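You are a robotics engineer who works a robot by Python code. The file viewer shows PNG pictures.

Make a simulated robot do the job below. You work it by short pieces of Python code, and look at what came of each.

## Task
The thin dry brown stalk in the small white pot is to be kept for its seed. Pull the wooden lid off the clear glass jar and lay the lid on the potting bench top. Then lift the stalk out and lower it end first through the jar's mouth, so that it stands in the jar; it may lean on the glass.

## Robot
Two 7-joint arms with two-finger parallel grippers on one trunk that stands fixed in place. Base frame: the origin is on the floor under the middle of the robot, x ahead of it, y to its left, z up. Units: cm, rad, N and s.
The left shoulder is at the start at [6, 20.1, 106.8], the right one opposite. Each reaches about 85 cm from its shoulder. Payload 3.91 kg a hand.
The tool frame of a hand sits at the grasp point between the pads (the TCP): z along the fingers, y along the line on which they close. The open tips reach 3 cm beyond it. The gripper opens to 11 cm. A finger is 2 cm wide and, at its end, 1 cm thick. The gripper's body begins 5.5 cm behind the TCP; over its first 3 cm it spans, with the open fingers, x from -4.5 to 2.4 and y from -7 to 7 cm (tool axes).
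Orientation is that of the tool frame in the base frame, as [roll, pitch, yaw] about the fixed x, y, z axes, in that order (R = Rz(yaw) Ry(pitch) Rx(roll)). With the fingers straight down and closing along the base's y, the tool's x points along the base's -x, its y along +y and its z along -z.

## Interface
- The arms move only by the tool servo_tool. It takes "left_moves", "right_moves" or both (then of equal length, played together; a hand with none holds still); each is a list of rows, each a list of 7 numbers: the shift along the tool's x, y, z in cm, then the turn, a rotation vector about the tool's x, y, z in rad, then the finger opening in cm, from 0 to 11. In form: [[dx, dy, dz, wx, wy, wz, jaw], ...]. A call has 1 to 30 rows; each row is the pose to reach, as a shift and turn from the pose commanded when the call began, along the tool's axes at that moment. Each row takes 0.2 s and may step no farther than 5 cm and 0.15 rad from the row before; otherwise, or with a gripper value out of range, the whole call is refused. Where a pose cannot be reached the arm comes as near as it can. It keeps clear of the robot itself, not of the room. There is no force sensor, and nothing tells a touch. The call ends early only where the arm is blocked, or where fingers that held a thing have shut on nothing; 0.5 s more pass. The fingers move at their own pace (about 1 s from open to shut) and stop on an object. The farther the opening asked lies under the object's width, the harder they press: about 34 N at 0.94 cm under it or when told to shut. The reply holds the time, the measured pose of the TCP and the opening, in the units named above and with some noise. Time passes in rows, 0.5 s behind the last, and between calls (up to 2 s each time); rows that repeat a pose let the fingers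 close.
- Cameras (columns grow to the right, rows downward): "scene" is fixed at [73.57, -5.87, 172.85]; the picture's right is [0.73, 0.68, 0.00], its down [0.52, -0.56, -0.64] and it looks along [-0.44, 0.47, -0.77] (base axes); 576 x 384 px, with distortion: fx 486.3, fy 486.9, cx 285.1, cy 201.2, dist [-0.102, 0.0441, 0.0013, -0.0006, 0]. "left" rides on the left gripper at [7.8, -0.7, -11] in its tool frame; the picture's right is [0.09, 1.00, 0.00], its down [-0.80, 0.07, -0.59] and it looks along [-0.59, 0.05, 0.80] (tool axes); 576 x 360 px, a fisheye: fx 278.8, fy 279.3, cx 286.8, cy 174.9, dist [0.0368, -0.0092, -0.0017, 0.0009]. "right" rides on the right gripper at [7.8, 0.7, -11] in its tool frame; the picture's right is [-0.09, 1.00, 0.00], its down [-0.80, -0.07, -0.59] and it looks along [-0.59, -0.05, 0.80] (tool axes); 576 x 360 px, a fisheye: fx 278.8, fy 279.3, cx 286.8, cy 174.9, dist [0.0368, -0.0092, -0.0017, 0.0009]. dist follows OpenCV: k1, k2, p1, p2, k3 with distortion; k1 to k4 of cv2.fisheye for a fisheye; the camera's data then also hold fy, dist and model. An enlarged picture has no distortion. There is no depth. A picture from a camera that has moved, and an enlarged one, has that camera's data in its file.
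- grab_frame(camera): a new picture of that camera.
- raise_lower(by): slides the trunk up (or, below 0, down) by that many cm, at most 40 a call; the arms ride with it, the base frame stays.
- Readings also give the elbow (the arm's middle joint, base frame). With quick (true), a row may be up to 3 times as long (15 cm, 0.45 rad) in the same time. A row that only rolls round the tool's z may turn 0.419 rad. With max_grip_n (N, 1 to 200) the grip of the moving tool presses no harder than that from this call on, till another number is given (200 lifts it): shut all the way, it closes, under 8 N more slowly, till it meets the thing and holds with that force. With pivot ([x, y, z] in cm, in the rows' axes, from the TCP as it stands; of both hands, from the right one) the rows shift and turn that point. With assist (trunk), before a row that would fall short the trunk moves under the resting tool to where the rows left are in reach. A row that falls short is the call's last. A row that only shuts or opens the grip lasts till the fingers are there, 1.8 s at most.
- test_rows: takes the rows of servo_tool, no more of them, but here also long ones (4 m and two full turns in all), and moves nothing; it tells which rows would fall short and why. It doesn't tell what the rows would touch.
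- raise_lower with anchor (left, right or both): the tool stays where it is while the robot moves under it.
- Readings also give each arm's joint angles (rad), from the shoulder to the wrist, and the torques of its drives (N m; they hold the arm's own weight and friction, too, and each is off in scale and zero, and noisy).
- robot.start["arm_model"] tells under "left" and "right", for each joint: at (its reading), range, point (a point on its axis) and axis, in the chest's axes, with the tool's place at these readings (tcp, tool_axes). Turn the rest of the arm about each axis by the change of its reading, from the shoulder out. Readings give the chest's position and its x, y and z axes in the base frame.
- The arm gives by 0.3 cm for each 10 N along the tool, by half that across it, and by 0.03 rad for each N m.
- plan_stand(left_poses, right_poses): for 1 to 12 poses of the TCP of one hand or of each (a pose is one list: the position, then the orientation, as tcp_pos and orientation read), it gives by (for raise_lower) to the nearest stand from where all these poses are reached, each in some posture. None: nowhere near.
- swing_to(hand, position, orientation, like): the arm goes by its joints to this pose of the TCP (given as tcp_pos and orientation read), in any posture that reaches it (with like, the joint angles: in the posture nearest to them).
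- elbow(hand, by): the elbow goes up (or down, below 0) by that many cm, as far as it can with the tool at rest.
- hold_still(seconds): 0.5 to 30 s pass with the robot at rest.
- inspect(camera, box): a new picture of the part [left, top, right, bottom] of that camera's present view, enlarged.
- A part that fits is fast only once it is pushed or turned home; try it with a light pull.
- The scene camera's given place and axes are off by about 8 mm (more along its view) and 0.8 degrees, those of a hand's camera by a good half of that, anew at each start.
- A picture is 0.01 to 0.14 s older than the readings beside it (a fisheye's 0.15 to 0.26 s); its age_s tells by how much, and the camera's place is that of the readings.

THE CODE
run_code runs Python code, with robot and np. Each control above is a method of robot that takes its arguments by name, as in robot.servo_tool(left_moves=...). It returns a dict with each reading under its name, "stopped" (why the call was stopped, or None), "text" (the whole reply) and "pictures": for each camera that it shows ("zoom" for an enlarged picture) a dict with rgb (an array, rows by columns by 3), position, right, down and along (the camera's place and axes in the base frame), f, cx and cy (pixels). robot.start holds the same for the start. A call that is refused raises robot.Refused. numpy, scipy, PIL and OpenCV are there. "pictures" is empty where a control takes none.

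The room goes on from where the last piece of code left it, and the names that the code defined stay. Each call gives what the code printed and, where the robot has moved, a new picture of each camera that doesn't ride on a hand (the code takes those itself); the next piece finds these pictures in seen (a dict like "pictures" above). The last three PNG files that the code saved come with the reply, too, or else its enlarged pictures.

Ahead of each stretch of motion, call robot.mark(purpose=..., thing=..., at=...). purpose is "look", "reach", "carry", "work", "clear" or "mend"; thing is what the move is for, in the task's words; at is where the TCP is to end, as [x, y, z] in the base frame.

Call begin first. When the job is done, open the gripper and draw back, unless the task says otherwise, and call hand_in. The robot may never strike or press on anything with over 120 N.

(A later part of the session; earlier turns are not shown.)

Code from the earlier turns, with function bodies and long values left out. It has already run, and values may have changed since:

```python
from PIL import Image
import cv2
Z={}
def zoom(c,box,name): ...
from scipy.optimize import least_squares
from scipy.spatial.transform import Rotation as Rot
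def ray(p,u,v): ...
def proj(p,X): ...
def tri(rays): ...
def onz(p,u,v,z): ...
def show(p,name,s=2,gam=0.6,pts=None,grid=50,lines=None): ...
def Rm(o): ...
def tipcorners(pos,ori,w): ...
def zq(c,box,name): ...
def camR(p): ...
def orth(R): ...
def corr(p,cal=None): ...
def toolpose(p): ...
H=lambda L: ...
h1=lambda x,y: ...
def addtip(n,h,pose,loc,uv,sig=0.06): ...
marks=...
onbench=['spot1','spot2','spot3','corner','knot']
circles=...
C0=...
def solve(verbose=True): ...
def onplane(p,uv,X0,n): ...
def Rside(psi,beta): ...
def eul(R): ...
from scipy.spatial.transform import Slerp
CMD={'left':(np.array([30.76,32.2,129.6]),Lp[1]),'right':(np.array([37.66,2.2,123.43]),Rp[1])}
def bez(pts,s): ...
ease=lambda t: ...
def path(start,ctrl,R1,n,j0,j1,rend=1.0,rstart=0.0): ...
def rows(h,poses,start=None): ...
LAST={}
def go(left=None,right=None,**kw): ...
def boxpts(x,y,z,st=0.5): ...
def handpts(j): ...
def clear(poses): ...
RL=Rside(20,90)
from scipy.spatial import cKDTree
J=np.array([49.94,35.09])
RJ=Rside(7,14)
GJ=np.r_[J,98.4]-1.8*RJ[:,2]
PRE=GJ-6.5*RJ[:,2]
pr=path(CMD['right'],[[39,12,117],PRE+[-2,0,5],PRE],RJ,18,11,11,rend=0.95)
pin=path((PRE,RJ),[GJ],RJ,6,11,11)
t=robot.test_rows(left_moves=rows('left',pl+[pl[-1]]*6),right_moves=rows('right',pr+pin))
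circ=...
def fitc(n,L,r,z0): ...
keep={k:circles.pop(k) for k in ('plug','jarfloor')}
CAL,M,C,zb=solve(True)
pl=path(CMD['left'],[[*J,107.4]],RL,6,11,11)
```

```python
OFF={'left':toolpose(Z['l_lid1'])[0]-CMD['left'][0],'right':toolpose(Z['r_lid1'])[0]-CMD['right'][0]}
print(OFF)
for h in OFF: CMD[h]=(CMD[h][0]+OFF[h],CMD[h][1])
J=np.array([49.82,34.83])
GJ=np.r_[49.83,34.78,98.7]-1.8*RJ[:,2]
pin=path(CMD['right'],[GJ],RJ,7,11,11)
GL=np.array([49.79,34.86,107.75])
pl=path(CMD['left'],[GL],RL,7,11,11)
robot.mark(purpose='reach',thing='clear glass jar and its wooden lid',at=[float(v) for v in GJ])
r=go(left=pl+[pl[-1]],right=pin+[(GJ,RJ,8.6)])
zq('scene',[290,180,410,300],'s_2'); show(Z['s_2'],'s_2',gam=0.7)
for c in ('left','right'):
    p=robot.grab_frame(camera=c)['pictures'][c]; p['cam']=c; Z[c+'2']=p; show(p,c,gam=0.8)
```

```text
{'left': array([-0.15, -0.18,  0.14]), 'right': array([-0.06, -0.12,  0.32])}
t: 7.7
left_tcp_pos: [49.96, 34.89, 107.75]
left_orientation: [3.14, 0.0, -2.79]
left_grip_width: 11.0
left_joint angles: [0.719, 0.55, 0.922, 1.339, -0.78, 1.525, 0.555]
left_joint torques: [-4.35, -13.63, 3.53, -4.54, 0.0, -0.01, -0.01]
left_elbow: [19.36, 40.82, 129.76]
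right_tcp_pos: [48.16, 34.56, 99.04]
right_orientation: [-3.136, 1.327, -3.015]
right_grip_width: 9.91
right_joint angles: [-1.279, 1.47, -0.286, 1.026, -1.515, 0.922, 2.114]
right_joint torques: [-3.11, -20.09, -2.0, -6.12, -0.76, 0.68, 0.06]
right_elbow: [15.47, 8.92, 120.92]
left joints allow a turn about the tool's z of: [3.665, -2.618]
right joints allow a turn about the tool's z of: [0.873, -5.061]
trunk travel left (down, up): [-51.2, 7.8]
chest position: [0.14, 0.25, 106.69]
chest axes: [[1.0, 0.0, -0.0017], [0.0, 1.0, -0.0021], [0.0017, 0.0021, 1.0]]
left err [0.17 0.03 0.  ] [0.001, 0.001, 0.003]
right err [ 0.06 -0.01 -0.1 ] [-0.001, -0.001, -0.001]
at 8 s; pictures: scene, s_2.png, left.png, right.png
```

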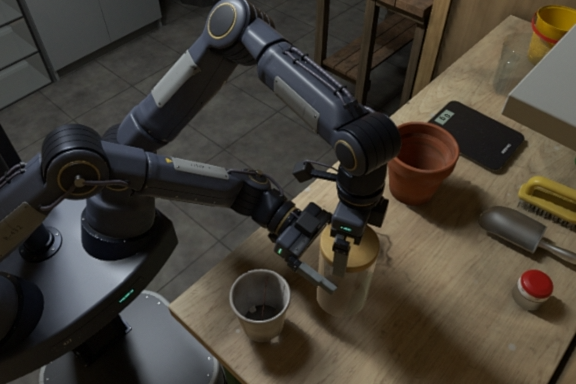

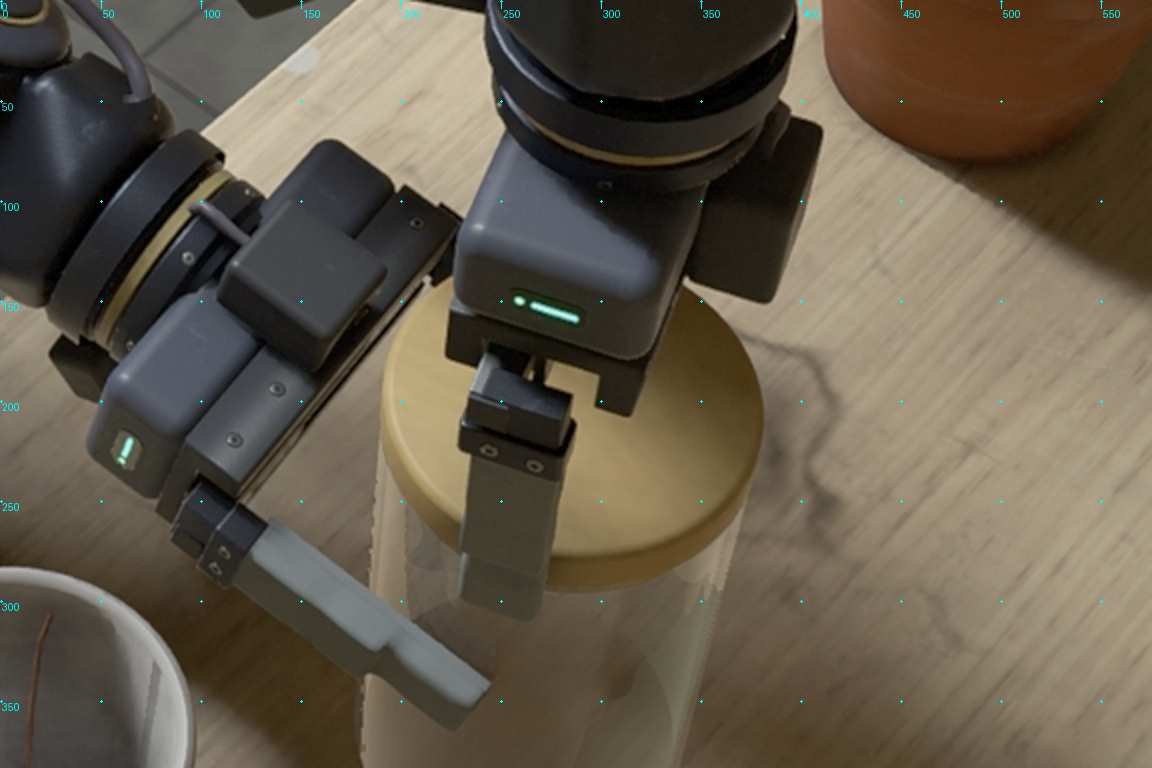

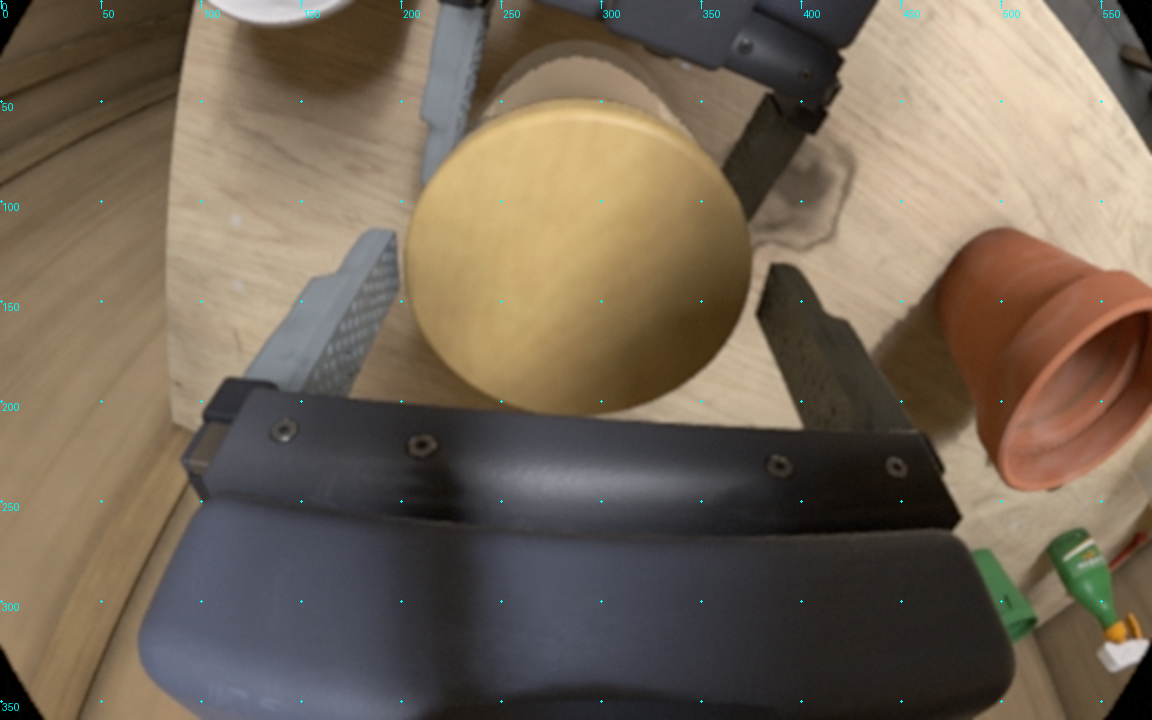

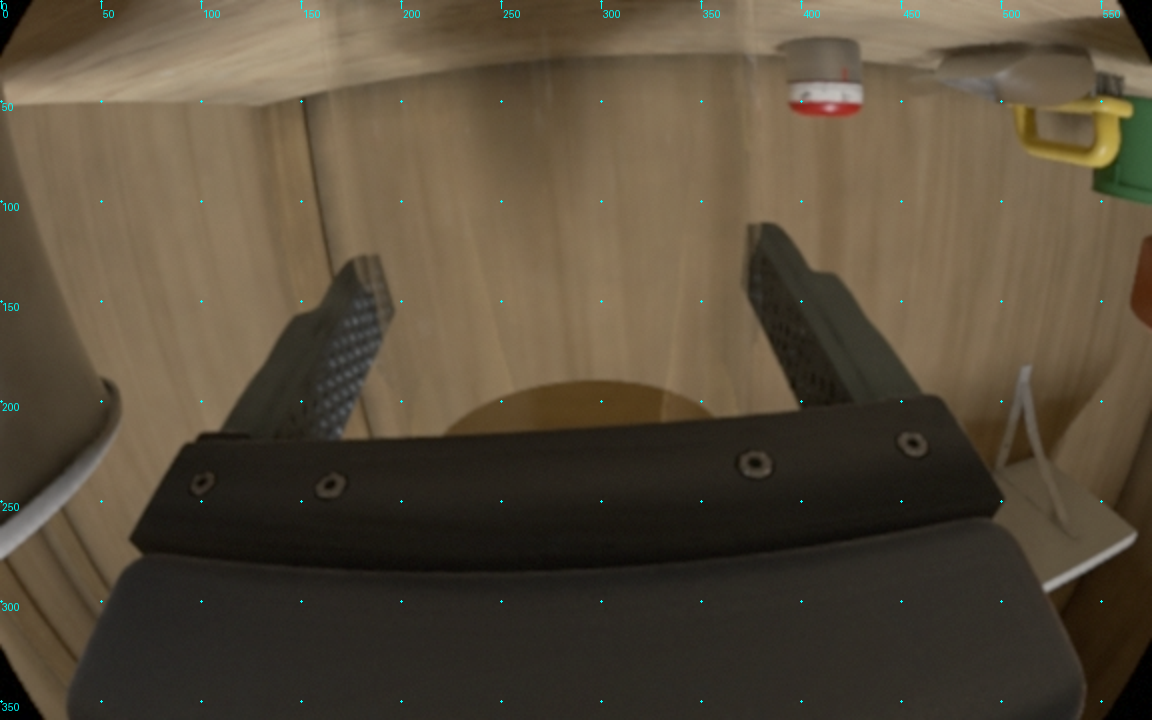

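```python
zq('left',[180,35,400,215],'l_lid2')
tp=toolpose(Z['l_lid2']); print(tp[0])
q=corr(Z['s_2'])
show(Z['s_2'],'s_2',gam=0.7,lines=[proj(q,circ(C[k])) for k in ('lidtop','lidbot')]+[proj(q,c) for c in tipcorners(tp[0],eul(tp[1]),11)+tipcorners(LAST['right_tcp_pos'],LAST['right_orientation'],9.91)])
q=corr(Z['l_lid2'])
show(Z['l_lid2'],'l2',gam=0.7,lines=[proj(q,circ(C[k])) for k in ('lidtop','lidbot')]+[proj(q,c) for c in tipcorners(tp[0],eul(tp[1]),11)])
```

```text
[ 49.99  34.96 107.68]
at 8 s; pictures: s_2.png, l2.png
```

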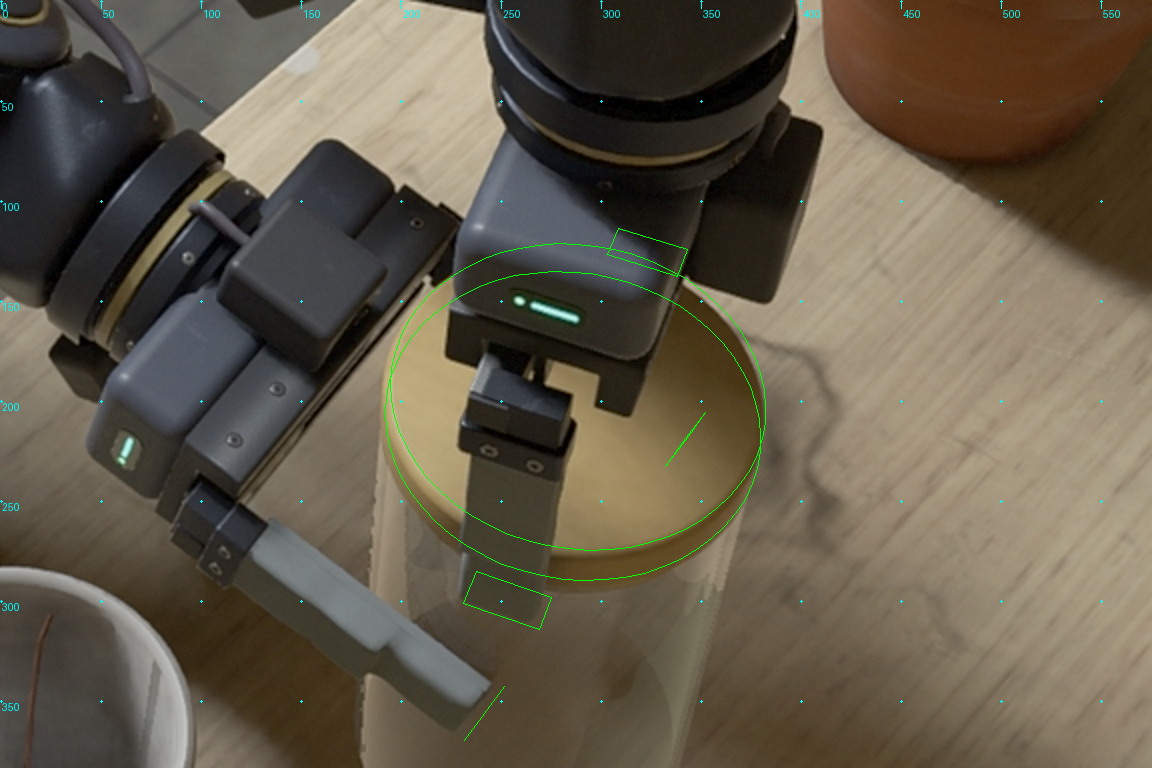

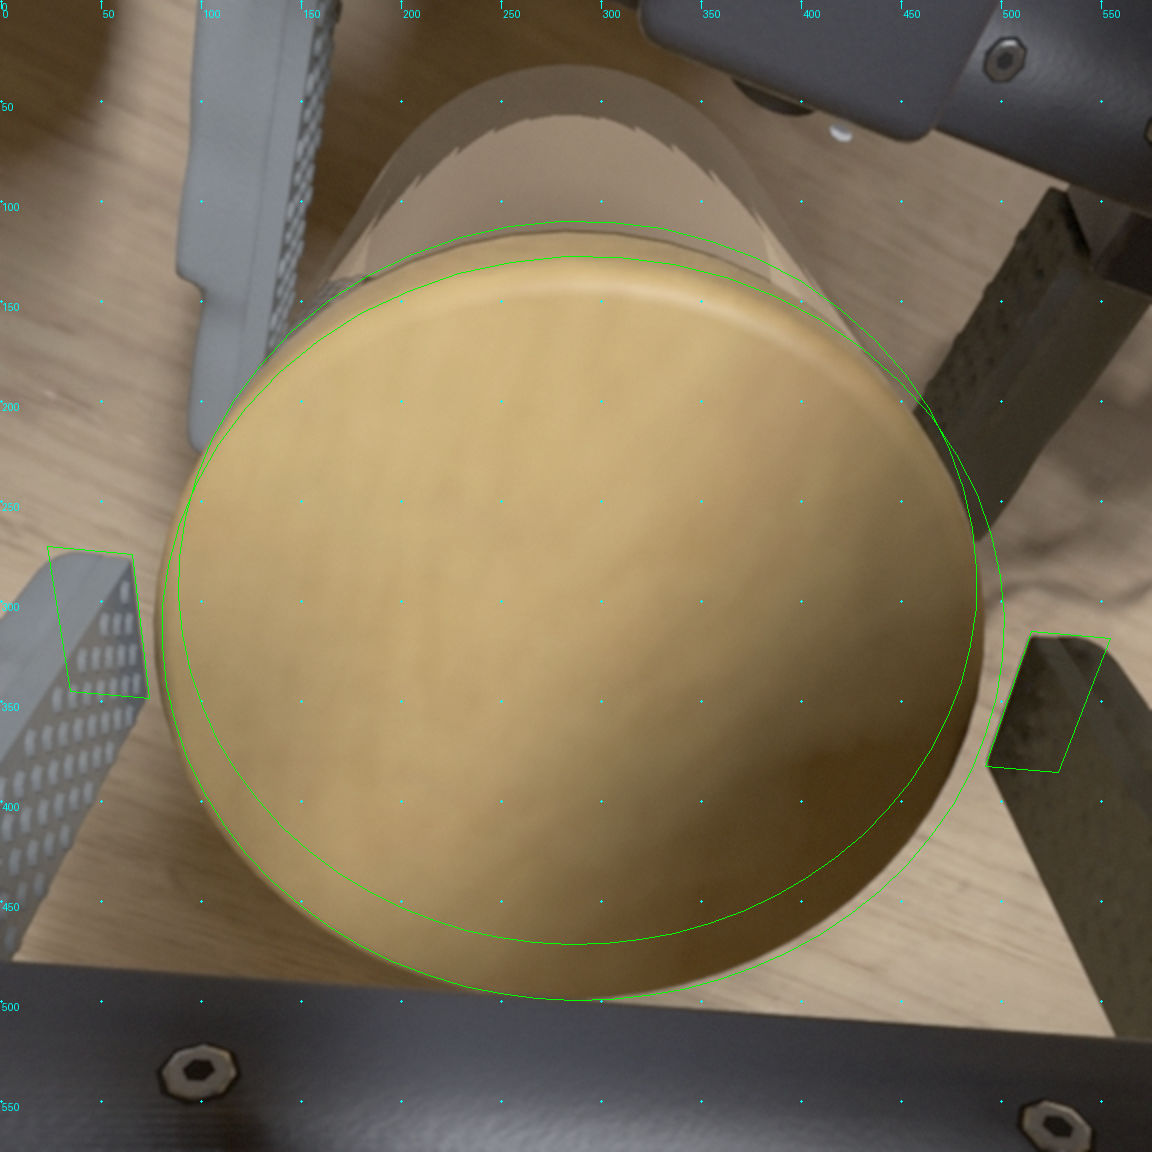

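```python
GL=CMD['left'][0]+np.array([0.03,-0.1,0])
robot.mark(purpose='work',thing='wooden lid',at=[float(v) for v in GL+[0,0,3.5]])
pl=[(GL,RL,8.6)]+path((GL,RL),[GL+[0,0,0.6],GL+[0,0,3.5]],RL,10,8.6,8.6)
r=go(left=pl)
zq('scene',[290,180,410,330],'s_3'); show(Z['s_3'],'s_3',gam=0.7)
for c in ('left','right'):
    p=robot.grab_frame(camera=c)['pictures'][c]; p['cam']=c; Z[c+'3']=p; show(p,c,gam=0.8)
```

```text
t: 10.2
left_tcp_pos: [50.05, 34.86, 111.27]
left_orientation: [-3.142, -0.001, -2.79]
left_grip_width: 9.86
left_joint angles: [0.682, 0.522, 0.923, 1.26, -0.756, 1.613, 0.527]
left_joint torques: [-4.72, -13.34, 3.53, -4.87, 0.04, 0.05, -0.01]
left_elbow: [18.86, 40.19, 130.83]
right_tcp_pos: [48.15, 34.55, 99.04]
right_orientation: [-3.136, 1.327, -3.015]
right_grip_width: 9.91
right_joint angles: [-1.279, 1.468, -0.286, 1.026, -1.515, 0.92, 2.115]
right_joint torques: [-3.02, -19.56, -2.1, -6.45, -0.75, 0.86, 0.06]
right_elbow: [15.47, 8.92, 120.92]
left joints allow a turn about the tool's z of: [3.665, -2.618]
trunk travel left (down, up): [-51.2, 7.8]
chest position: [0.13, 0.25, 106.69]
chest axes: [[1.0, 0.0, -0.0016], [0.0, 1.0, -0.0021], [0.0016, 0.0021, 1.0]]
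left err [0.23 0.1  0.02] [0.0, 0.001, 0.003]
at 10 s; pictures: scene, s_3.png, left.png, right.png
```

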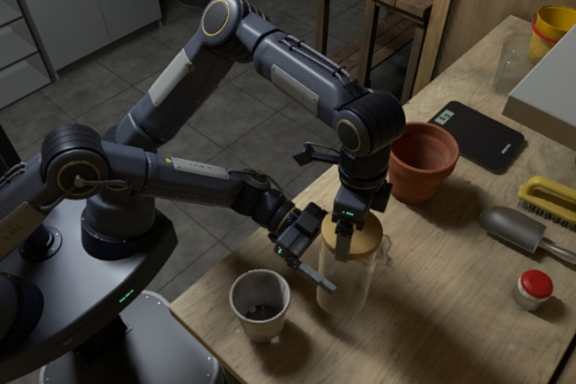

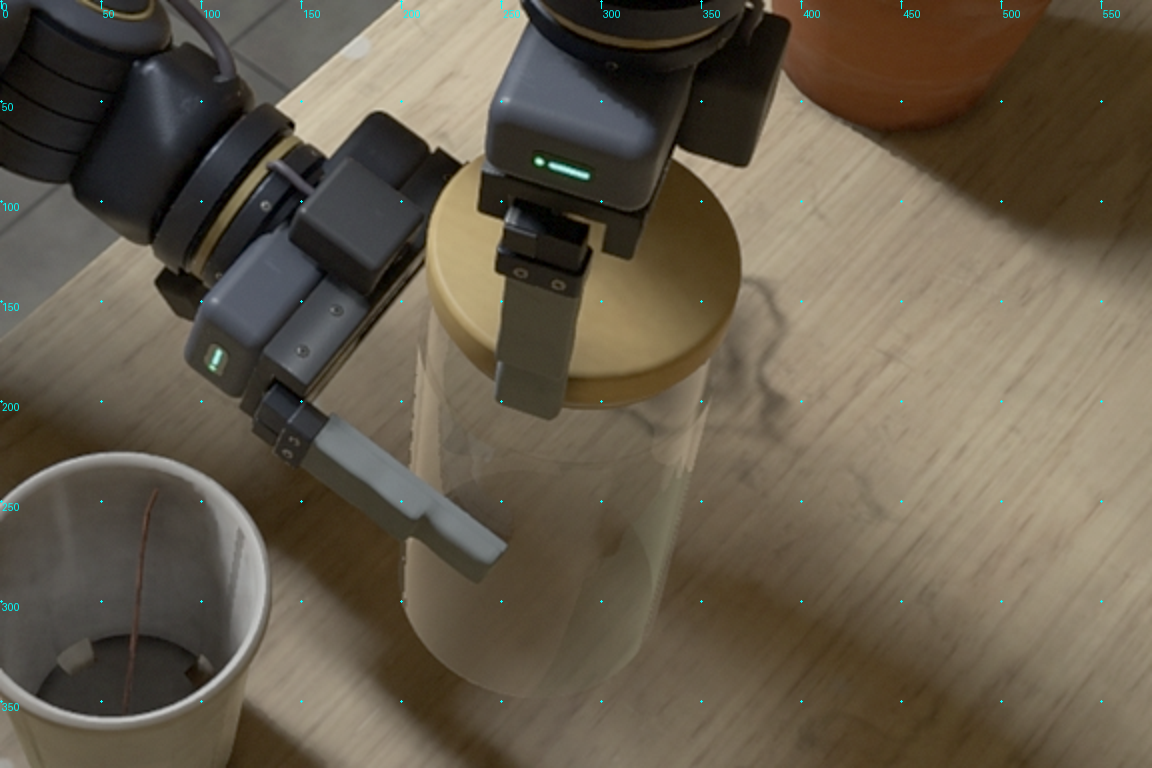

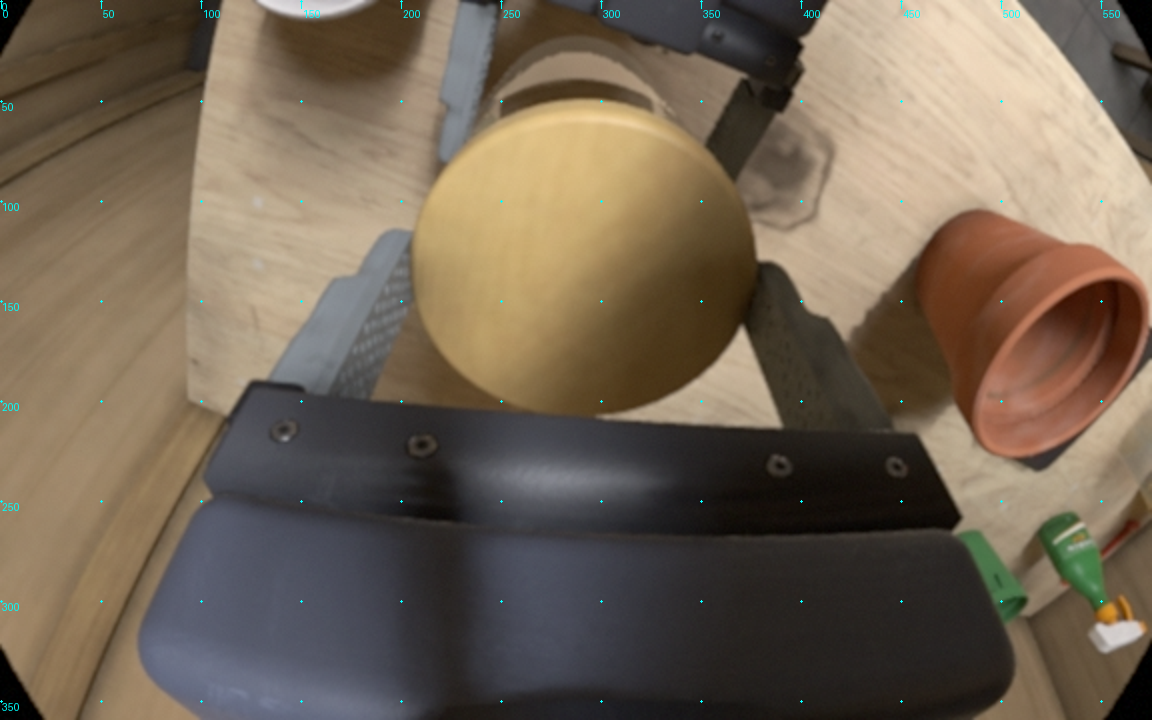

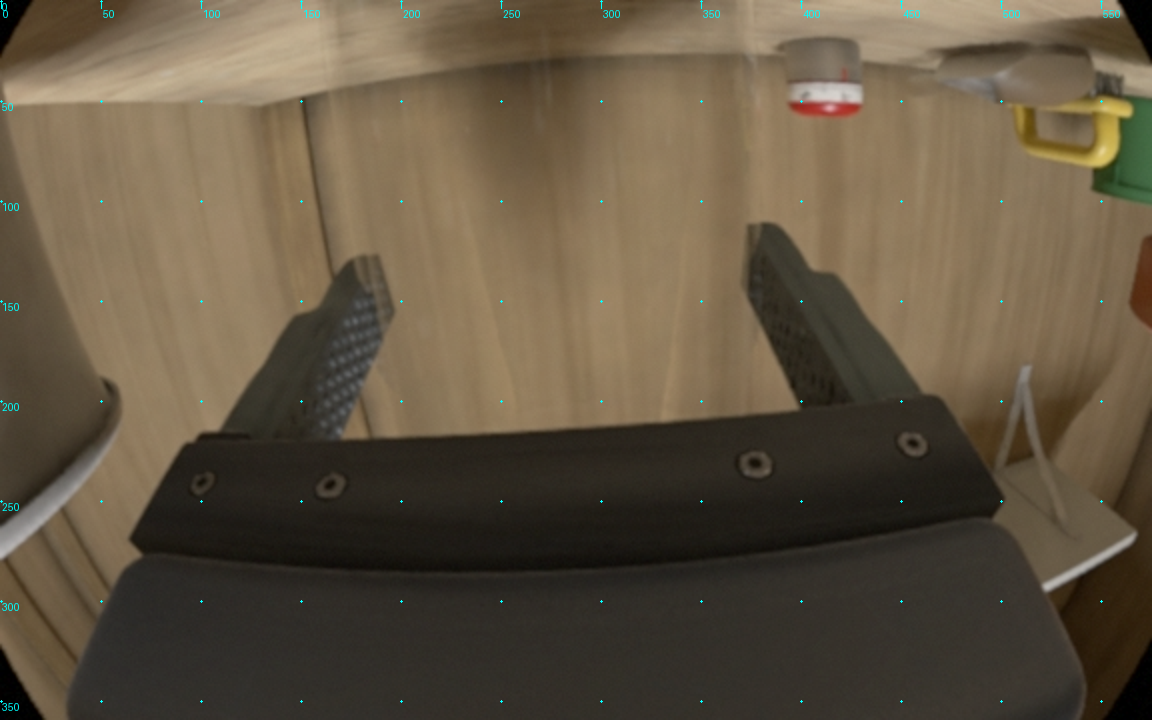

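```python
zq('scene',[170,220,470,384],'s_b'); zq('left',[90,0,230,190],'l_b3'); zq('left',[330,20,480,210],'l_c3')
def ortho(p,z,xs,ys):
    X,Y=np.meshgrid(xs,ys,indexing='ij'); uv=proj(corr(p),np.stack([X.ravel(),Y.ravel(),0*X.ravel()+z],1)).reshape(*X.shape,2).astype(np.float32)
    return cv2.remap(p['rgb'],uv[...,0],uv[...,1],cv2.INTER_LINEAR)
def hp(a):
    g=np.log(a.astype(np.float32).mean(2)+5); return cv2.GaussianBlur(g,(0,0),1.5)-cv2.GaussianBlur(g,(0,0),8)
def match(a,b,c,w=2.5,z=88.1):
    g=np.arange(-w,w+.01,.1); G=np.arange(-w-1.2,w+1.21,.1)
    A=hp(ortho(Z[a],z,c[0]+g,c[1]+g)); B=hp(ortho(Z[b],z,c[0]+G,c[1]+G))
    m=cv2.matchTemplate(B,A,cv2.TM_CCOEFF_NORMED); i,j=np.unravel_index(m.argmax(),m.shape)
    d=np.array([i-12,j-12])*.1
    return tuple(proj(corr(Z[b]),np.r_[np.array(c)+d,z])[0]),d,m.max()
for name,c,views in [('stain',(47,47),['left0','r_jar','left1','left2','l_c3'])]:
    obs=[]
    for v in views:
        uv,d,s=match(views[0],v,c); print(v,d,round(s,2))
        if s>0.6: obs.append((v,uv))
    print(tri([ray(corr(Z[n]),*uv) for n,uv in obs])); marks[name]=obs; onbench.append(name)
print(onz(corr(Z['left1']),*h1(261,198),88.1),onz(corr(Z['left1']),*h1(262,260),88.1))
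xs=np.arange(25,75,.1); ys=np.arange(8,58,.1)
Image.fromarray(np.vstack([np.hstack([ortho(Z[n],88.1,xs,ys) for n in r_]) for r_ in (['s_b','left0'],['right0','left3'])])).save('ortho.png')
CAL,M,C,zb=solve(False)
RP=Rside(35,50); PP=np.array([28,9,108.])
back=GJ-7.5*RJ[:,2]
RL2=Rside(70,90); LID=np.array([61,21.5,92.2])
pr=[(GJ,RJ,11)]+[(GJ-d*RJ[:,2],RJ,11) for d in (0.5,1.7,3.4,5.4,7.5)]
sl=Slerp([0,1],Rot.from_matrix([RJ,RP]))
for t in np.linspace(0,1,14)[1:]:
    s=np.sin(t*np.pi/2); pr.append((bez([back,back-6.5*RJ[:,2],[30,24,108],PP],s),sl(ease(t)).as_matrix(),11))
pl=path(CMD['left'],[[55,28,114],[61,21.5,115],[61,21.5,106],[61,21.5,96],LID],RL2,19,8.6,8.6,rend=0.8)
print(clear(pr),clear(pl))
print([(round(float(np.hypot(*(p[:2]-J))-10),1),round(float(p[2]-4.2-104.6),1)) for p,R,j in pl])
print(robot.test_rows(left_moves=rows('left',pl),right_moves=rows('right',pr))['text'])
```

```text
left0 [0. 0.] 0.91
r_jar [0.  0.4] 0.91
left1 [0.2 0.1] 0.69
left2 [0.3 0.2] 0.52
l_c3 [0.2 0.3] 0.46
(array([46.97, 46.98, 88.4 ]), [0.12, 0.14, 0.19])
[63.86 15.98 88.1 ] [69.06 16.82 88.1 ]

scene [-0.08  0.9   0.14] [-0.13 -0.2   0.61]
left [-0.13  0.08 -0.26] [-0.65 -0.49 -0.29]
right [0.18 0.16 1.01] [-0.03  0.32  0.09]
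spot1 [40.5  15.79 88.31]
spot2 [38.27 34.89 88.31]
spot3 [27.22 50.54 88.31]
corner [26.88 10.25 88.31]
knot [49.43 43.35 88.31]
top [40.97 23.9  98.24]
kink [40.96 23.42 97.5 ]
stain [46.97 47.07 88.31]
lidtop [ 49.83  34.88 105.85   4.88]
lidbot [ 49.85  34.83 104.62   4.95]
rim [42.86 19.99 98.94  5.21]
potbase [42.91 19.97 88.42  3.77]
jarbase [49.83 34.87 88.39  4.87]
bench 88.30927419719683
{'jar': [0.3, 0.3, 0.4, 0.7, 1.7, 3.1, 4.8, 6.4, 8.1, 10.0, 12.1, 14.3, 16.6, 18.9, 21.0, 22.8, 24.2, 25.1, 25.4], 'pot': [1.7, 1.7, 1.7, 1.8, 1.8, 1.9, 2.1, 2.3, 3.2, 4.1, 5.2, 6.5, 8.0, 9.6, 11.1, 12.3, 13.1, 13.6, 13.7], 'minz': np.float64(91.3)} {'jar': [2.9, 3.3, 3.7, 4.0, 4.2, 4.0, 3.8, 4.0, 4.7, 5.4, 6.0, 6.5, 5.8, 5.5, 5.5, 5.5, 5.4, 5.3, 5.3], 'pot': [11.9, 12.2, 12.8, 13.4, 14.1, 13.7, 13.0, 12.0, 10.7, 9.4, 8.3, 7.8, 7.4, 7.3, 7.2, 6.8, 6.3, 6.1, 6.0], 'minz': np.float64(89.2)}
[(-9.1, 2.7), (-7.8, 3.1), (-6.2, 3.5), (-4.2, 3.8), (-2.1, 4.0), (-0.0, 3.8), (1.9, 3.2), (3.6, 2.0), (4.9, 0.4), (5.9, -1.6), (6.6, -4.0), (7.0, -6.5), (7.2, -8.9), (7.3, -11.1), (7.4, -13.0), (7.4, -14.5), (7.4, -15.5), (7.4, -16.2), (7.4, -16.6)]
left hand would fall short: row 9 (row 9: the arm would meet the other arm; short by 1.2 cm and 0.035 rad; no clear posture reaches the last pose from here; it does with the tool turned by [-0.087, -0.244, 0.0] rad about the base axes; with assist the robot looks for a place from which the rows are in reach)
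right hand would fall short: row 8 (row 8: the arm would meet the other arm; short by 1.8 cm and 0.035 rad; another posture of the arm reaches the last pose; with assist the robot looks for a place from which the rows are in reach)
at 10 s; pictures: scene, ortho.png
```

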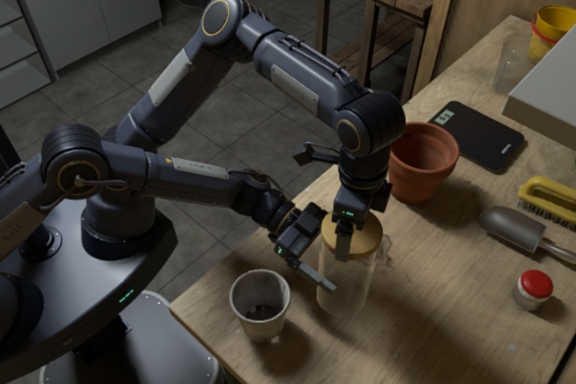

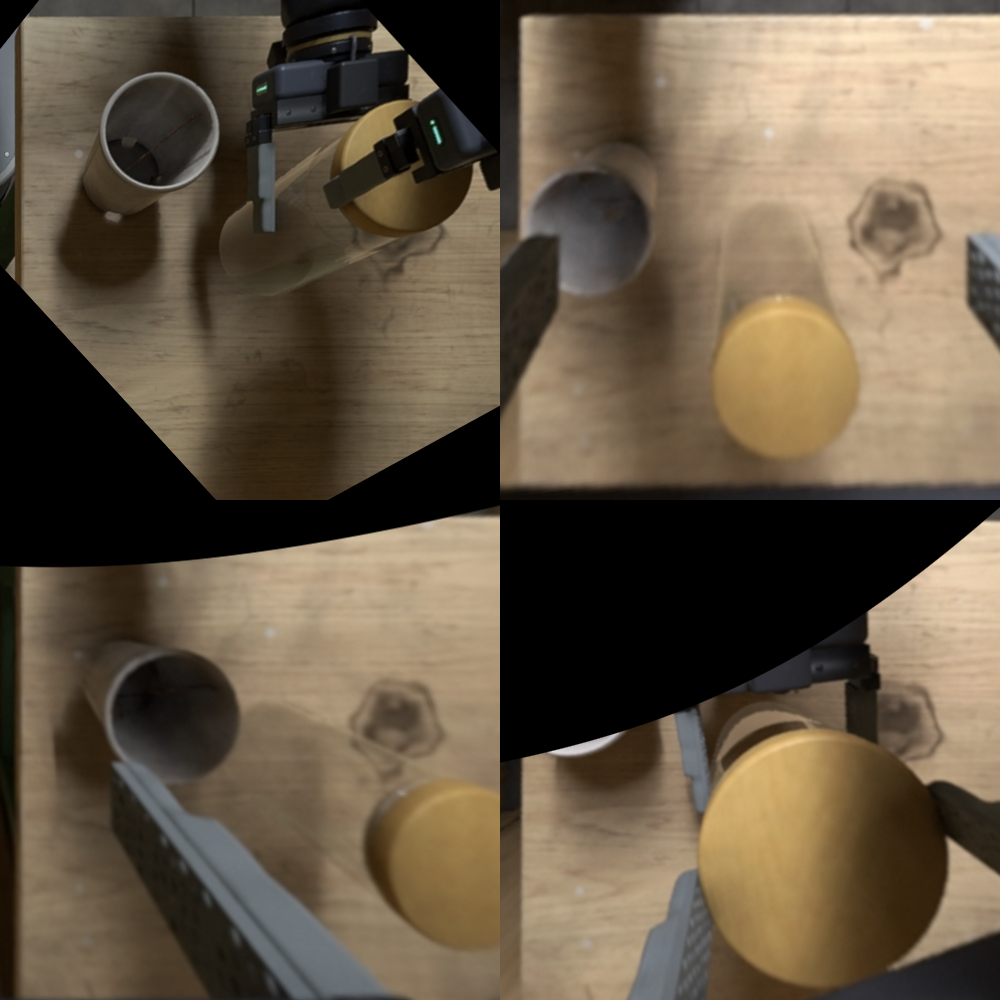

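```python
RP=Rside(20,55); PP=np.array([31,5,111.])
back=GJ-6.0*RJ[:,2]
pr=[(GJ,RJ,11)]+[(GJ-d*RJ[:,2],RJ,11) for d in (0.5,1.8,3.8,6.0)]
sl=Slerp([0,1],Rot.from_matrix([RJ,RP]))
for t in np.linspace(0,1,15)[1:]:
    s=np.sin(t*np.pi/2); pr.append((bez([back,back-6*RJ[:,2]+[0,0,2],[35,22,110],PP],s),sl(ease(t)).as_matrix(),11))
print(clear(pr))
print(robot.test_rows(right_moves=rows('right',pr))['text'])
print(robot.test_rows(left_moves=rows('left',pl))['text'])
print(robot.test_rows(left_moves=rows('left',pl),right_moves=rows('right',pr))['text'])
```

```text
{'jar': [0.3, 0.3, 0.4, 0.9, 2.1, 3.2, 4.1, 5.1, 6.4, 8.1, 10.3, 12.8, 15.4, 18.0, 20.4, 22.3, 23.8, 24.8, 25.1], 'pot': [1.7, 1.7, 1.7, 1.8, 1.8, 2.3, 2.7, 3.9, 5.1, 6.2, 7.1, 8.6, 9.2, 10.1, 11.2, 12.2, 13.0, 13.6, 13.7], 'minz': np.float64(91.3)}
right hand would fall short: row 8, 9, 10, 11, 12, 13, 14, 15, 16, 17, 18, 19 (row 8: the arm would meet the other arm; short by 0.8 cm and 0.017 rad; another posture of the arm reaches the last pose; with assist the robot looks for a place from which the rows are in reach)
left hand would fall short: row 9, 10, 11, 12, 13, 14, 15, 16, 17, 18, 19 (row 9: the arm would meet the other arm; short by 1.3 cm and 0.052 rad; no clear posture reaches the last pose from here; it does with the tool turned by [-0.087, -0.244, 0.0] rad about the base axes; with assist the robot looks for a place from which the rows are in reach)
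left hand would fall short: row 5 (row 5: the arm would meet the other arm; short by 1.1 cm and 0.035 rad; no clear posture reaches the last pose from here; it does with the tool turned by [-0.087, -0.244, 0.0] rad about the base axes; with assist the robot looks for a place from which the rows are in reach)
at 10 s; pictures: scene
```

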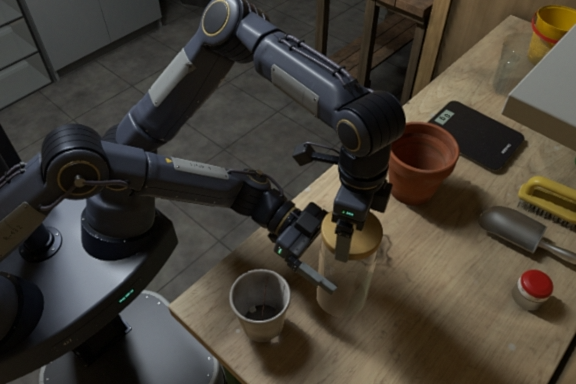

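```python
def mkr(delay,n,up=0):
    pr=[(GJ,RJ,8.6)]*delay+[(GJ,RJ,11)]*2+[(GJ-d*RJ[:,2],RJ,11) for d in (0.4,1.7,3.7,6.0)]
    m=n-len(pr)
    for t in np.linspace(0,1,m+1)[1:]:
        s=np.sin(t*np.pi/2); pr.append((bez([back,back-7*RJ[:,2]+[0,0,up],[32,23,107],PP],s),sl(ease(t)).as_matrix(),11))
    return pr
V={}
for hz in (115,118,121):
  for delay in (0,2):
    n=22
    pl=path(CMD['left'],[[53,33,hz],[62,24,hz],[61,21.5,108],[61,21.5,96],LID],RL2,n,8.6,8.6,rstart=0.15,rend=0.85)
    pr=mkr(delay,n); V[hz,delay]=(pl,pr)
    print(hz,delay,round(max(p[0][2] for p in pl),1),robot.test_rows(left_moves=rows('left',pl),right_moves=rows('right',pr))['text'][:130])
```

```text
115 0 113.3 left hand would fall short: row 10 (row 10: the arm would meet the other arm; short by 1.1 cm and 0.035 rad; no clear posture reac
115 2 113.3 every row is in reach
118 0 115.1 left hand would fall short: row 10 (row 10: the arm would meet the other arm; short by 1.2 cm and 0.035 rad; no clear posture reac
118 2 115.1 every row is in reach
121 0 117.1 left hand would fall short: row 10 (row 10: the arm would meet the other arm; short by 1.3 cm and 0.035 rad; no clear posture reac
121 2 117.1 every row is in reach
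at 10 s; pictures: scene
```

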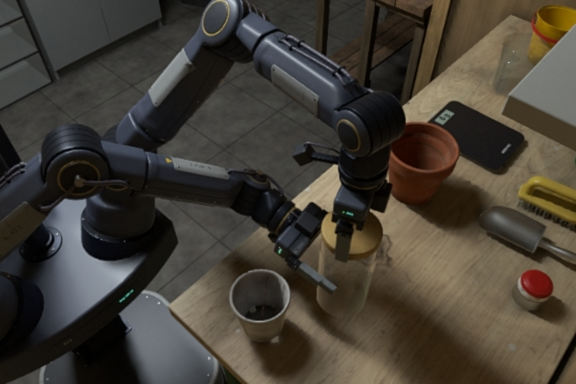

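```python
n=23
LID=np.array([61,21.5,92.25])
pl=path(CMD['left'],[[55,32,117],[62,24,117],[61,21.5,108],[61,21.5,95],LID],RL2,n,8.6,8.6,rstart=0.1,rend=0.85)
pr=[(GJ,RJ,11)]*4+[(GJ-d*RJ[:,2],RJ,11) for d in (0.4,1.7,3.7,6.0)]
for t in np.linspace(0,1,n-len(pr)+1)[1:]:
    s=np.sin(t*np.pi/2); pr.append((bez([back,back-5*RJ[:,2]+[0,0,0.5],[34,23,108],PP],s),sl(ease(t)).as_matrix(),11))
print(clear(pr),clear(pl))
print([(round(float(np.hypot(*(p[:2]-J))-10),1),round(float(p[2]-4.2-104.6),1)) for p,R,j in pl])
t=robot.test_rows(left_moves=rows('left',pl),right_moves=rows('right',pr))['text']; print(t)
if t.startswith('every'):
    robot.mark(purpose='carry',thing='wooden lid',at=[float(v) for v in LID])
    r=go(left=pl,right=pr)
    zq('scene',[220,200,440,384],'s_4'); show(Z['s_4'],'s_4',gam=0.7)
    for c in ('left','right'):
        p=robot.grab_frame(camera=c)['pictures'][c]; p['cam']=c; Z[c+'4']=p; show(p,c,gam=0.8)
```

```text
{'jar': [0.3, 0.3, 0.3, 0.3, 0.3, 0.4, 0.8, 2.1, 3.0, 3.8, 4.6, 5.8, 7.4, 9.2, 11.4, 13.8, 16.3, 18.7, 20.8, 22.6, 24.0, 24.8, 25.1], 'pot': [1.7, 1.7, 1.7, 1.7, 1.7, 1.7, 1.8, 1.8, 1.9, 1.8, 2.5, 3.5, 4.4, 5.4, 6.6, 8.1, 8.9, 10.0, 11.2, 12.2, 13.0, 13.6, 13.7], 'minz': np.float64(91.3)} {'jar': [3.1, 3.7, 4.3, 5.0, 5.5, 5.9, 5.9, 5.6, 5.0, 4.5, 4.4, 4.9, 5.2, 5.8, 6.2, 5.7, 5.4, 5.5, 5.5, 5.4, 5.4, 5.3, 5.3], 'pot': [12.1, 12.7, 13.4, 14.2, 15.0, 15.7, 16.3, 16.3, 15.4, 14.3, 12.9, 11.4, 9.9, 8.8, 8.2, 7.7, 7.5, 7.3, 6.9, 6.4, 6.2, 6.0, 6.0], 'minz': np.float64(89.2)}
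[(-9.5, 2.9), (-8.8, 3.5), (-7.8, 4.1), (-6.6, 4.8), (-5.2, 5.3), (-3.6, 5.7), (-1.9, 5.7), (-0.2, 5.4), (1.4, 4.7), (2.9, 3.5), (4.1, 1.9), (5.1, -0.0), (5.9, -2.2), (6.5, -4.5), (6.9, -6.8), (7.1, -9.1), (7.3, -11.1), (7.3, -12.8), (7.4, -14.2), (7.4, -15.2), (7.4, -15.9), (7.4, -16.3), (7.4, -16.5)]
left hand would fall short: row 12 (row 12: the arm would meet the other arm; short by 1.2 cm and 0.035 rad; no clear posture reaches the last pose from here; it does with the tool turned by [-0.087, -0.244, 0.0] rad about the base axes; with assist the robot looks for a place from which the rows are in reach)
right hand would fall short: row 11 (row 11: the arm would meet the other arm; short by 1.3 cm and 0.017 rad; another posture of the arm reaches the last pose; with assist the robot looks for a place from which the rows are in reach)
at 10 s; pictures: scene
```

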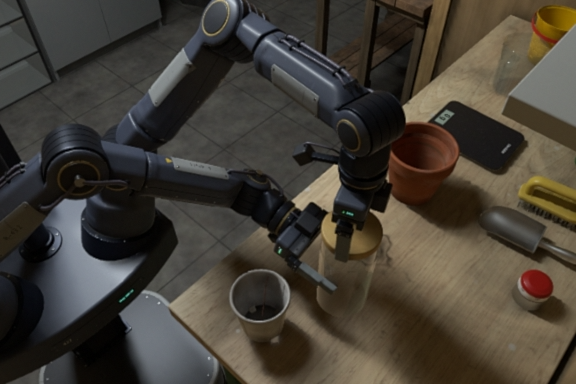

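```python
print('shelf corner',tri([ray(corr(Z['right1']),*h1(1114,507)),ray(corr(Z['scene0']),508,96)]))
def mkr(n,psi1,beta1,c1,c2,PP,wait=3):
    pr=[(GJ,RJ,11)]*wait+[(GJ-d*RJ[:,2],RJ,11) for d in (0.4,1.7,3.7,6.0)]
    for t in np.linspace(0,1,n-len(pr)+1)[1:]:
        s=np.sin(t*np.pi/2); pr.append((bez([back,c1,c2,PP],s),Rside(7+(psi1-7)*ease(min(1,t*2.2)),14+(beta1-14)*ease(max(0,(t-0.3)/0.7))),11))
    return pr
PP=np.array([30,8,108.]); V={}
for psi1 in (20,30):
  for c2 in ([33,23,105],[35,24,106]):
    pr=mkr(n,psi1,45,back-5*RJ[:,2],c2,PP); V[psi1,c2[0]]=pr
    c=clear(pr)
    print(psi1,c2,c['jar'][5:10],min(c['pot']),robot.test_rows(left_moves=rows('left',pl),right_moves=rows('right',pr))['text'][:120])
```

```text
shelf corner (array([ 51.57,  73.6 , 119.33]), [4.61, 4.61])
20 [33, 23, 105] [0.8, 2.1, 3.0, 4.0, 5.1] 1.6 left hand would fall short: row 6, 7 (row 6: the arm would meet the other arm; short by 0.6 cm and 0.017 rad; no clear p
20 [35, 24, 106] [0.8, 2.1, 3.0, 3.8, 4.8] 1.7 left hand would fall short: row 6, 7 (row 6: the arm would meet the other arm; short by 0.6 cm and 0.017 rad; no clear p
30 [33, 23, 105] [0.8, 2.1, 3.1, 4.2, 5.5] 1.6 left hand would fall short: row 6, 7 (row 6: the arm would meet the other arm; short by 0.6 cm and 0.017 rad; no clear p
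30 [35, 24, 106] [0.8, 2.1, 3.0, 4.0, 5.2] 1.7 left hand would fall short: row 6, 7 (row 6: the arm would meet the other arm; short by 0.6 cm and 0.017 rad; no clear p
at 10 s; pictures: scene
```

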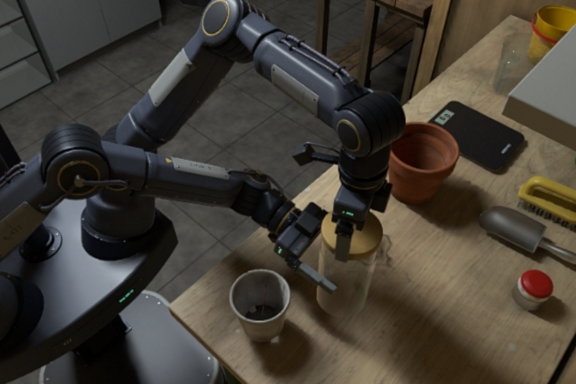

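```python
n=24
pl=path(CMD['left'],[[57,35,118],[62,25,117],[61,21.5,108],[61,21.5,95],LID],RL2,n,8.6,8.6,rstart=0.2,rend=0.88)
pr=mkr(n,28,45,back-5*RJ[:,2],[34,24,106],PP,wait=5)
c=clear(pr); print(c['jar'][6:12],min(c['pot']))
t=robot.test_rows(left_moves=rows('left',pl),right_moves=rows('right',pr))['text']; print(t)
if t.startswith('every'):
    robot.mark(purpose='carry',thing='wooden lid',at=[float(v) for v in LID])
    r=go(left=pl,right=pr)
    zq('scene',[220,200,440,384],'s_4'); show(Z['s_4'],'s_4',gam=0.7)
    for c in ('left','right'):
        p=robot.grab_frame(camera=c)['pictures'][c]; p['cam']=c; Z[c+'4']=p; show(p,c,gam=0.8)
```

```text
[0.4, 0.8, 2.1, 3.1, 4.2, 5.5] 1.7
left hand would fall short: row 13 (row 13: the arm would meet the other arm; short by 1.3 cm and 0.035 rad; no clear posture reaches the last pose from here; it does with the tool turned by [-0.087, -0.244, 0.0] rad about the base axes; with assist the robot looks for a place from which the rows are in reach)
right hand would fall short: row 12 (row 12: the arm would meet the other arm; short by 1.1 cm and 0.035 rad; another posture of the arm reaches the last pose; with assist the robot looks for a place from which the rows are in reach)
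at 10 s; pictures: scene
```

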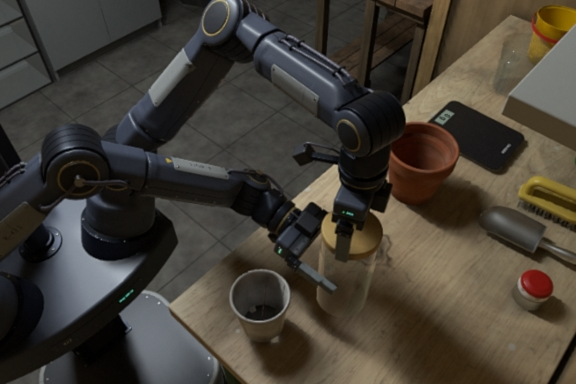

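```python
o,d=ray(corr(Z['right3']),*h1(1045,462)); print('shelf at wall',[o+d*(x-o[0])/d[0] for x in (82,86)],onz(corr(Z['scene0']),560,365,88.3))
V={}
for LID in (np.array([62,23,92.25]),np.array([63,26,92.25])):
  for n,wait in ((24,3),(24,4),(24,5)):
    pl=path(CMD['left'],[[58,37,119],[64,35,120],[LID[0]+.5,LID[1]+1,117],[*LID[:2],104],[*LID[:2],94.5],LID],RL2,n,8.6,8.6,rstart=0.2,rend=0.88)
    pr=mkr(n-3,30,45,back-5*RJ[:,2],[34,24,106],PP,wait=wait); pr+=[pr[-1]]*3
    V[LID[1],wait]=(pl,pr)
    print(LID,wait,min(clear(pl)['jar']),robot.test_rows(left_moves=rows('left',pl),right_moves=rows('right',pr))['text'][:100])
```

```text
shelf at wall [array([ 82.  , 106.84, 140.98]), array([ 86.  , 113.25, 145.04])] [88.36 49.74 88.3 ]
[62.   23.   92.25] 3 3.3 every row is in reach
[62.   23.   92.25] 4 3.3 left hand would fall short: row 7 (row 7: the arm would meet the other arm; short by 0.9 cm and 0.01
[62.   23.   92.25] 5 3.3 left hand would fall short: row 12 (row 12: the arm would meet the other arm; short by 1.3 cm and 0.
[63.   26.   92.25] 3 3.3 left hand would fall short: row 6 (row 6: the arm would meet the other arm; short by 1.0 cm and 0.01
[63.   26.   92.25] 4 3.3 left hand would fall short: row 11 (row 11: the arm would meet the other arm; short by 1.1 cm and 0.
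[63.   26.   92.25] 5 3.3 left hand would fall short: row 12 (row 12: the arm would meet the other arm; short by 1.2 cm and 0.
at 10 s; pictures: scene
```

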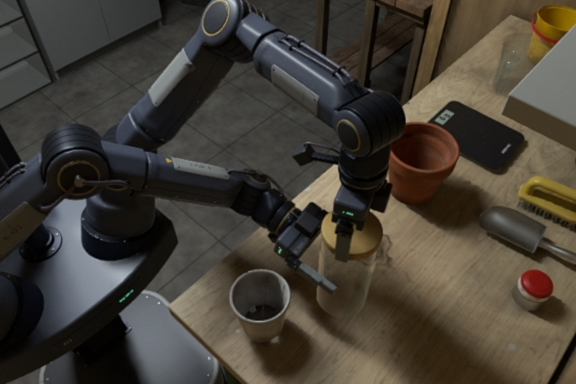

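```python
def elbow_of(h,p,R,prev):
    Sh=np.array([6.1,20.3 if h=='left' else -19.9,106.7]); W=p-20.5*R[:,2]; d=np.linalg.norm(W-Sh); u=(W-Sh)/d
    a=(33.8**2-31.2**2+d*d)/(2*d); r=np.sqrt(max(0,33.8**2-a*a)); v=prev-Sh; v=v-u*(v@u); v/=np.linalg.norm(v)
    return Sh,Sh+a*u+r*v,W
def armgap(pl,pr):
    el=np.array(LAST['left_elbow']); er=np.array(LAST['right_elbow']); out=[]
    seg=lambda a,b:np.linspace(a,b,30)
    for a,b in zip(pl,pr):
        s1,el,w1=elbow_of('left',a[0],a[1],el); s2,er,w2=elbow_of('right',b[0],b[1],er)
        out.append(round(float(cKDTree(np.vstack([seg(s1,el),seg(el,w1)])).query(np.vstack([seg(s2,er),seg(er,w2),seg(w2,b[0])]))[0].min()),1))
    return out
def mkr(n,wait=2):
    pr=[(GJ,RJ,11)]*wait
    for t in np.linspace(0,1,n-wait+1)[1:]:
        s=ease(t)
        psi=7+25*ease(min(1,t*2.3))+10*s; dist=1.75+30*s**1.15; az=np.radians(psi+10*s*s)
        z=GJ[2]+4.2*ease(min(1,t*2.6))+5*s
        pr.append((np.array([49.83-dist*np.cos(az),34.78-dist*np.sin(az),z]),Rside(psi,14+31*ease(max(0,(t-0.4)/0.6))),11))
    return pr
n=22; LID=np.array([61.5,22,92.25])
pl=path(CMD['left'],[[55,33,114],[61.5,26,115],[*LID[:2],111],[*LID[:2],95],LID],RL2,n,8.6,8.6,rstart=0.1,rend=0.85)
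pr=mkr(19); pr+=[pr[-1]]*3
print(clear(pr),clear(pl)); print(armgap(pl,pr)); print(pr[-1][0])
print([(round(float(np.hypot(*(p[:2]-J))-10),1),round(float(p[2]-4.2-104.6),1)) for p,R,j in pl])
print([round(float(cKDTree(a[0]+handpts(10)@a[1].T).query(b[0]+handpts(11)@b[1].T)[0].min()),1) for a,b in zip(pl,pr)])
print(robot.test_rows(left_moves=rows('left',pl),right_moves=rows('right',pr))['text'])
```

```text
{'jar': [0.3, 0.3, 0.3, 0.4, 0.4, 0.7, 1.6, 3.0, 4.9, 7.2, 9.6, 12.1, 14.6, 17.0, 19.2, 21.1, 22.6, 23.5, 23.9, 23.9, 23.9, 23.9], 'pot': [1.7, 1.7, 1.7, 1.7, 1.5, 2.6, 2.8, 2.9, 4.0, 5.1, 5.4, 5.7, 5.9, 6.6, 8.1, 9.7, 11.0, 11.9, 12.1, 12.1, 12.1, 12.1], 'minz': np.float64(91.3)} {'jar': [2.9, 3.2, 3.5, 3.9, 4.2, 4.4, 4.4, 4.1, 3.6, 3.5, 3.9, 4.6, 5.1, 5.7, 6.1, 5.4, 5.4, 5.4, 5.4, 5.4, 5.4, 5.4], 'pot': [12.0, 12.3, 12.9, 13.5, 14.2, 14.9, 15.5, 15.6, 14.8, 13.8, 12.5, 11.1, 9.9, 9.0, 8.5, 8.1, 8.0, 7.6, 7.0, 6.7, 6.6, 6.5], 'minz': np.float64(89.2)}
[13.0, 12.8, 12.5, 12.2, 11.9, 12.0, 12.4, 13.0, 13.7, 14.0, 14.5, 15.1, 15.8, 16.7, 17.7, 18.6, 19.3, 19.8, 19.8, 19.7, 19.6, 19.6]
[ 30.28   9.76 108.34]
[(-9.5, 2.7), (-8.8, 3.0), (-7.9, 3.3), (-6.7, 3.7), (-5.2, 4.0), (-3.7, 4.2), (-2.0, 4.2), (-0.3, 3.9), (1.3, 3.3), (2.7, 2.3), (4.0, 0.8), (5.0, -1.0), (5.8, -3.1), (6.4, -5.4), (6.8, -7.8), (7.1, -10.1), (7.2, -12.1), (7.3, -13.7), (7.3, -15.0), (7.3, -15.8), (7.4, -16.3), (7.4, -16.5)]
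[6.6, 7.0, 7.6, 8.5, 8.9, 9.4, 9.0, 9.3, 10.4, 12.0, 13.9, 14.4, 14.6, 15.2, 16.2, 17.3, 18.5, 19.2, 19.5, 19.5, 19.5, 19.6]
every row is in reach
at 10 s; pictures: scene
```

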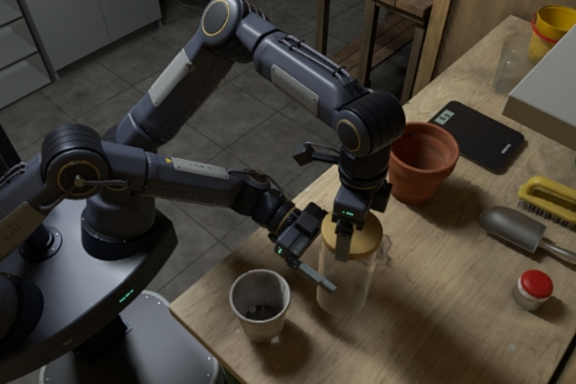

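```python
pr=[pr[0]]+pr[:-1]
print(min(armgap(pl,pr)))
t=robot.test_rows(left_moves=rows('left',pl),right_moves=rows('right',pr))['text']; print(t)
if t.startswith('every'):
    robot.mark(purpose='carry',thing='wooden lid',at=[float(v) for v in LID])
    r=go(left=pl,right=pr)
    zq('scene',[220,200,440,384],'s_4'); show(Z['s_4'],'s_4',gam=0.7)
    for c in ('left','right'):
        p=robot.grab_frame(camera=c)['pictures'][c]; p['cam']=c; Z[c+'4']=p; show(p,c,gam=0.8)
```

```text
11.3
every row is in reach
t: 15.6
left_tcp_pos: [61.59, 22.08, 92.3]
left_orientation: [3.138, -0.002, -1.919]
left_grip_width: 9.86
left_joint angles: [0.295, 1.028, 0.651, 1.072, -0.929, 1.339, 1.632]
left_joint torques: [-5.95, -16.21, 3.51, -3.4, 0.08, -0.04, 0.0]
left_elbow: [33.77, 33.83, 120.39]
right_tcp_pos: [30.12, 9.72, 108.09]
right_orientation: [3.136, 0.786, -2.413]
right_grip_width: 11.01
right_joint angles: [-1.388, 0.272, -0.353, 2.229, -1.005, 0.332, 1.147]
right_joint torques: [-1.94, -4.61, 0.53, -6.22, -0.34, -0.36, 0.04]
right_elbow: [7.58, -23.06, 140.32]
left joints allow a turn about the tool's z of: [4.712, -2.094]
right joints allow a turn about the tool's z of: [3.84, -4.363]
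trunk travel left (down, up): [-51.2, 7.8]
chest position: [0.19, 0.11, 106.75]
chest axes: [[1.0, 0.0, -0.0017], [0.0, 1.0, -0.0006], [0.0017, 0.0006, 1.0]]
left err [0.09 0.08 0.05] [-0.001, 0.004, 0.001]
right err [-0.16 -0.04 -0.25] [0.003, 0.002, -0.0]
at 16 s; pictures: scene, s_4.png, left.png, right.png
```

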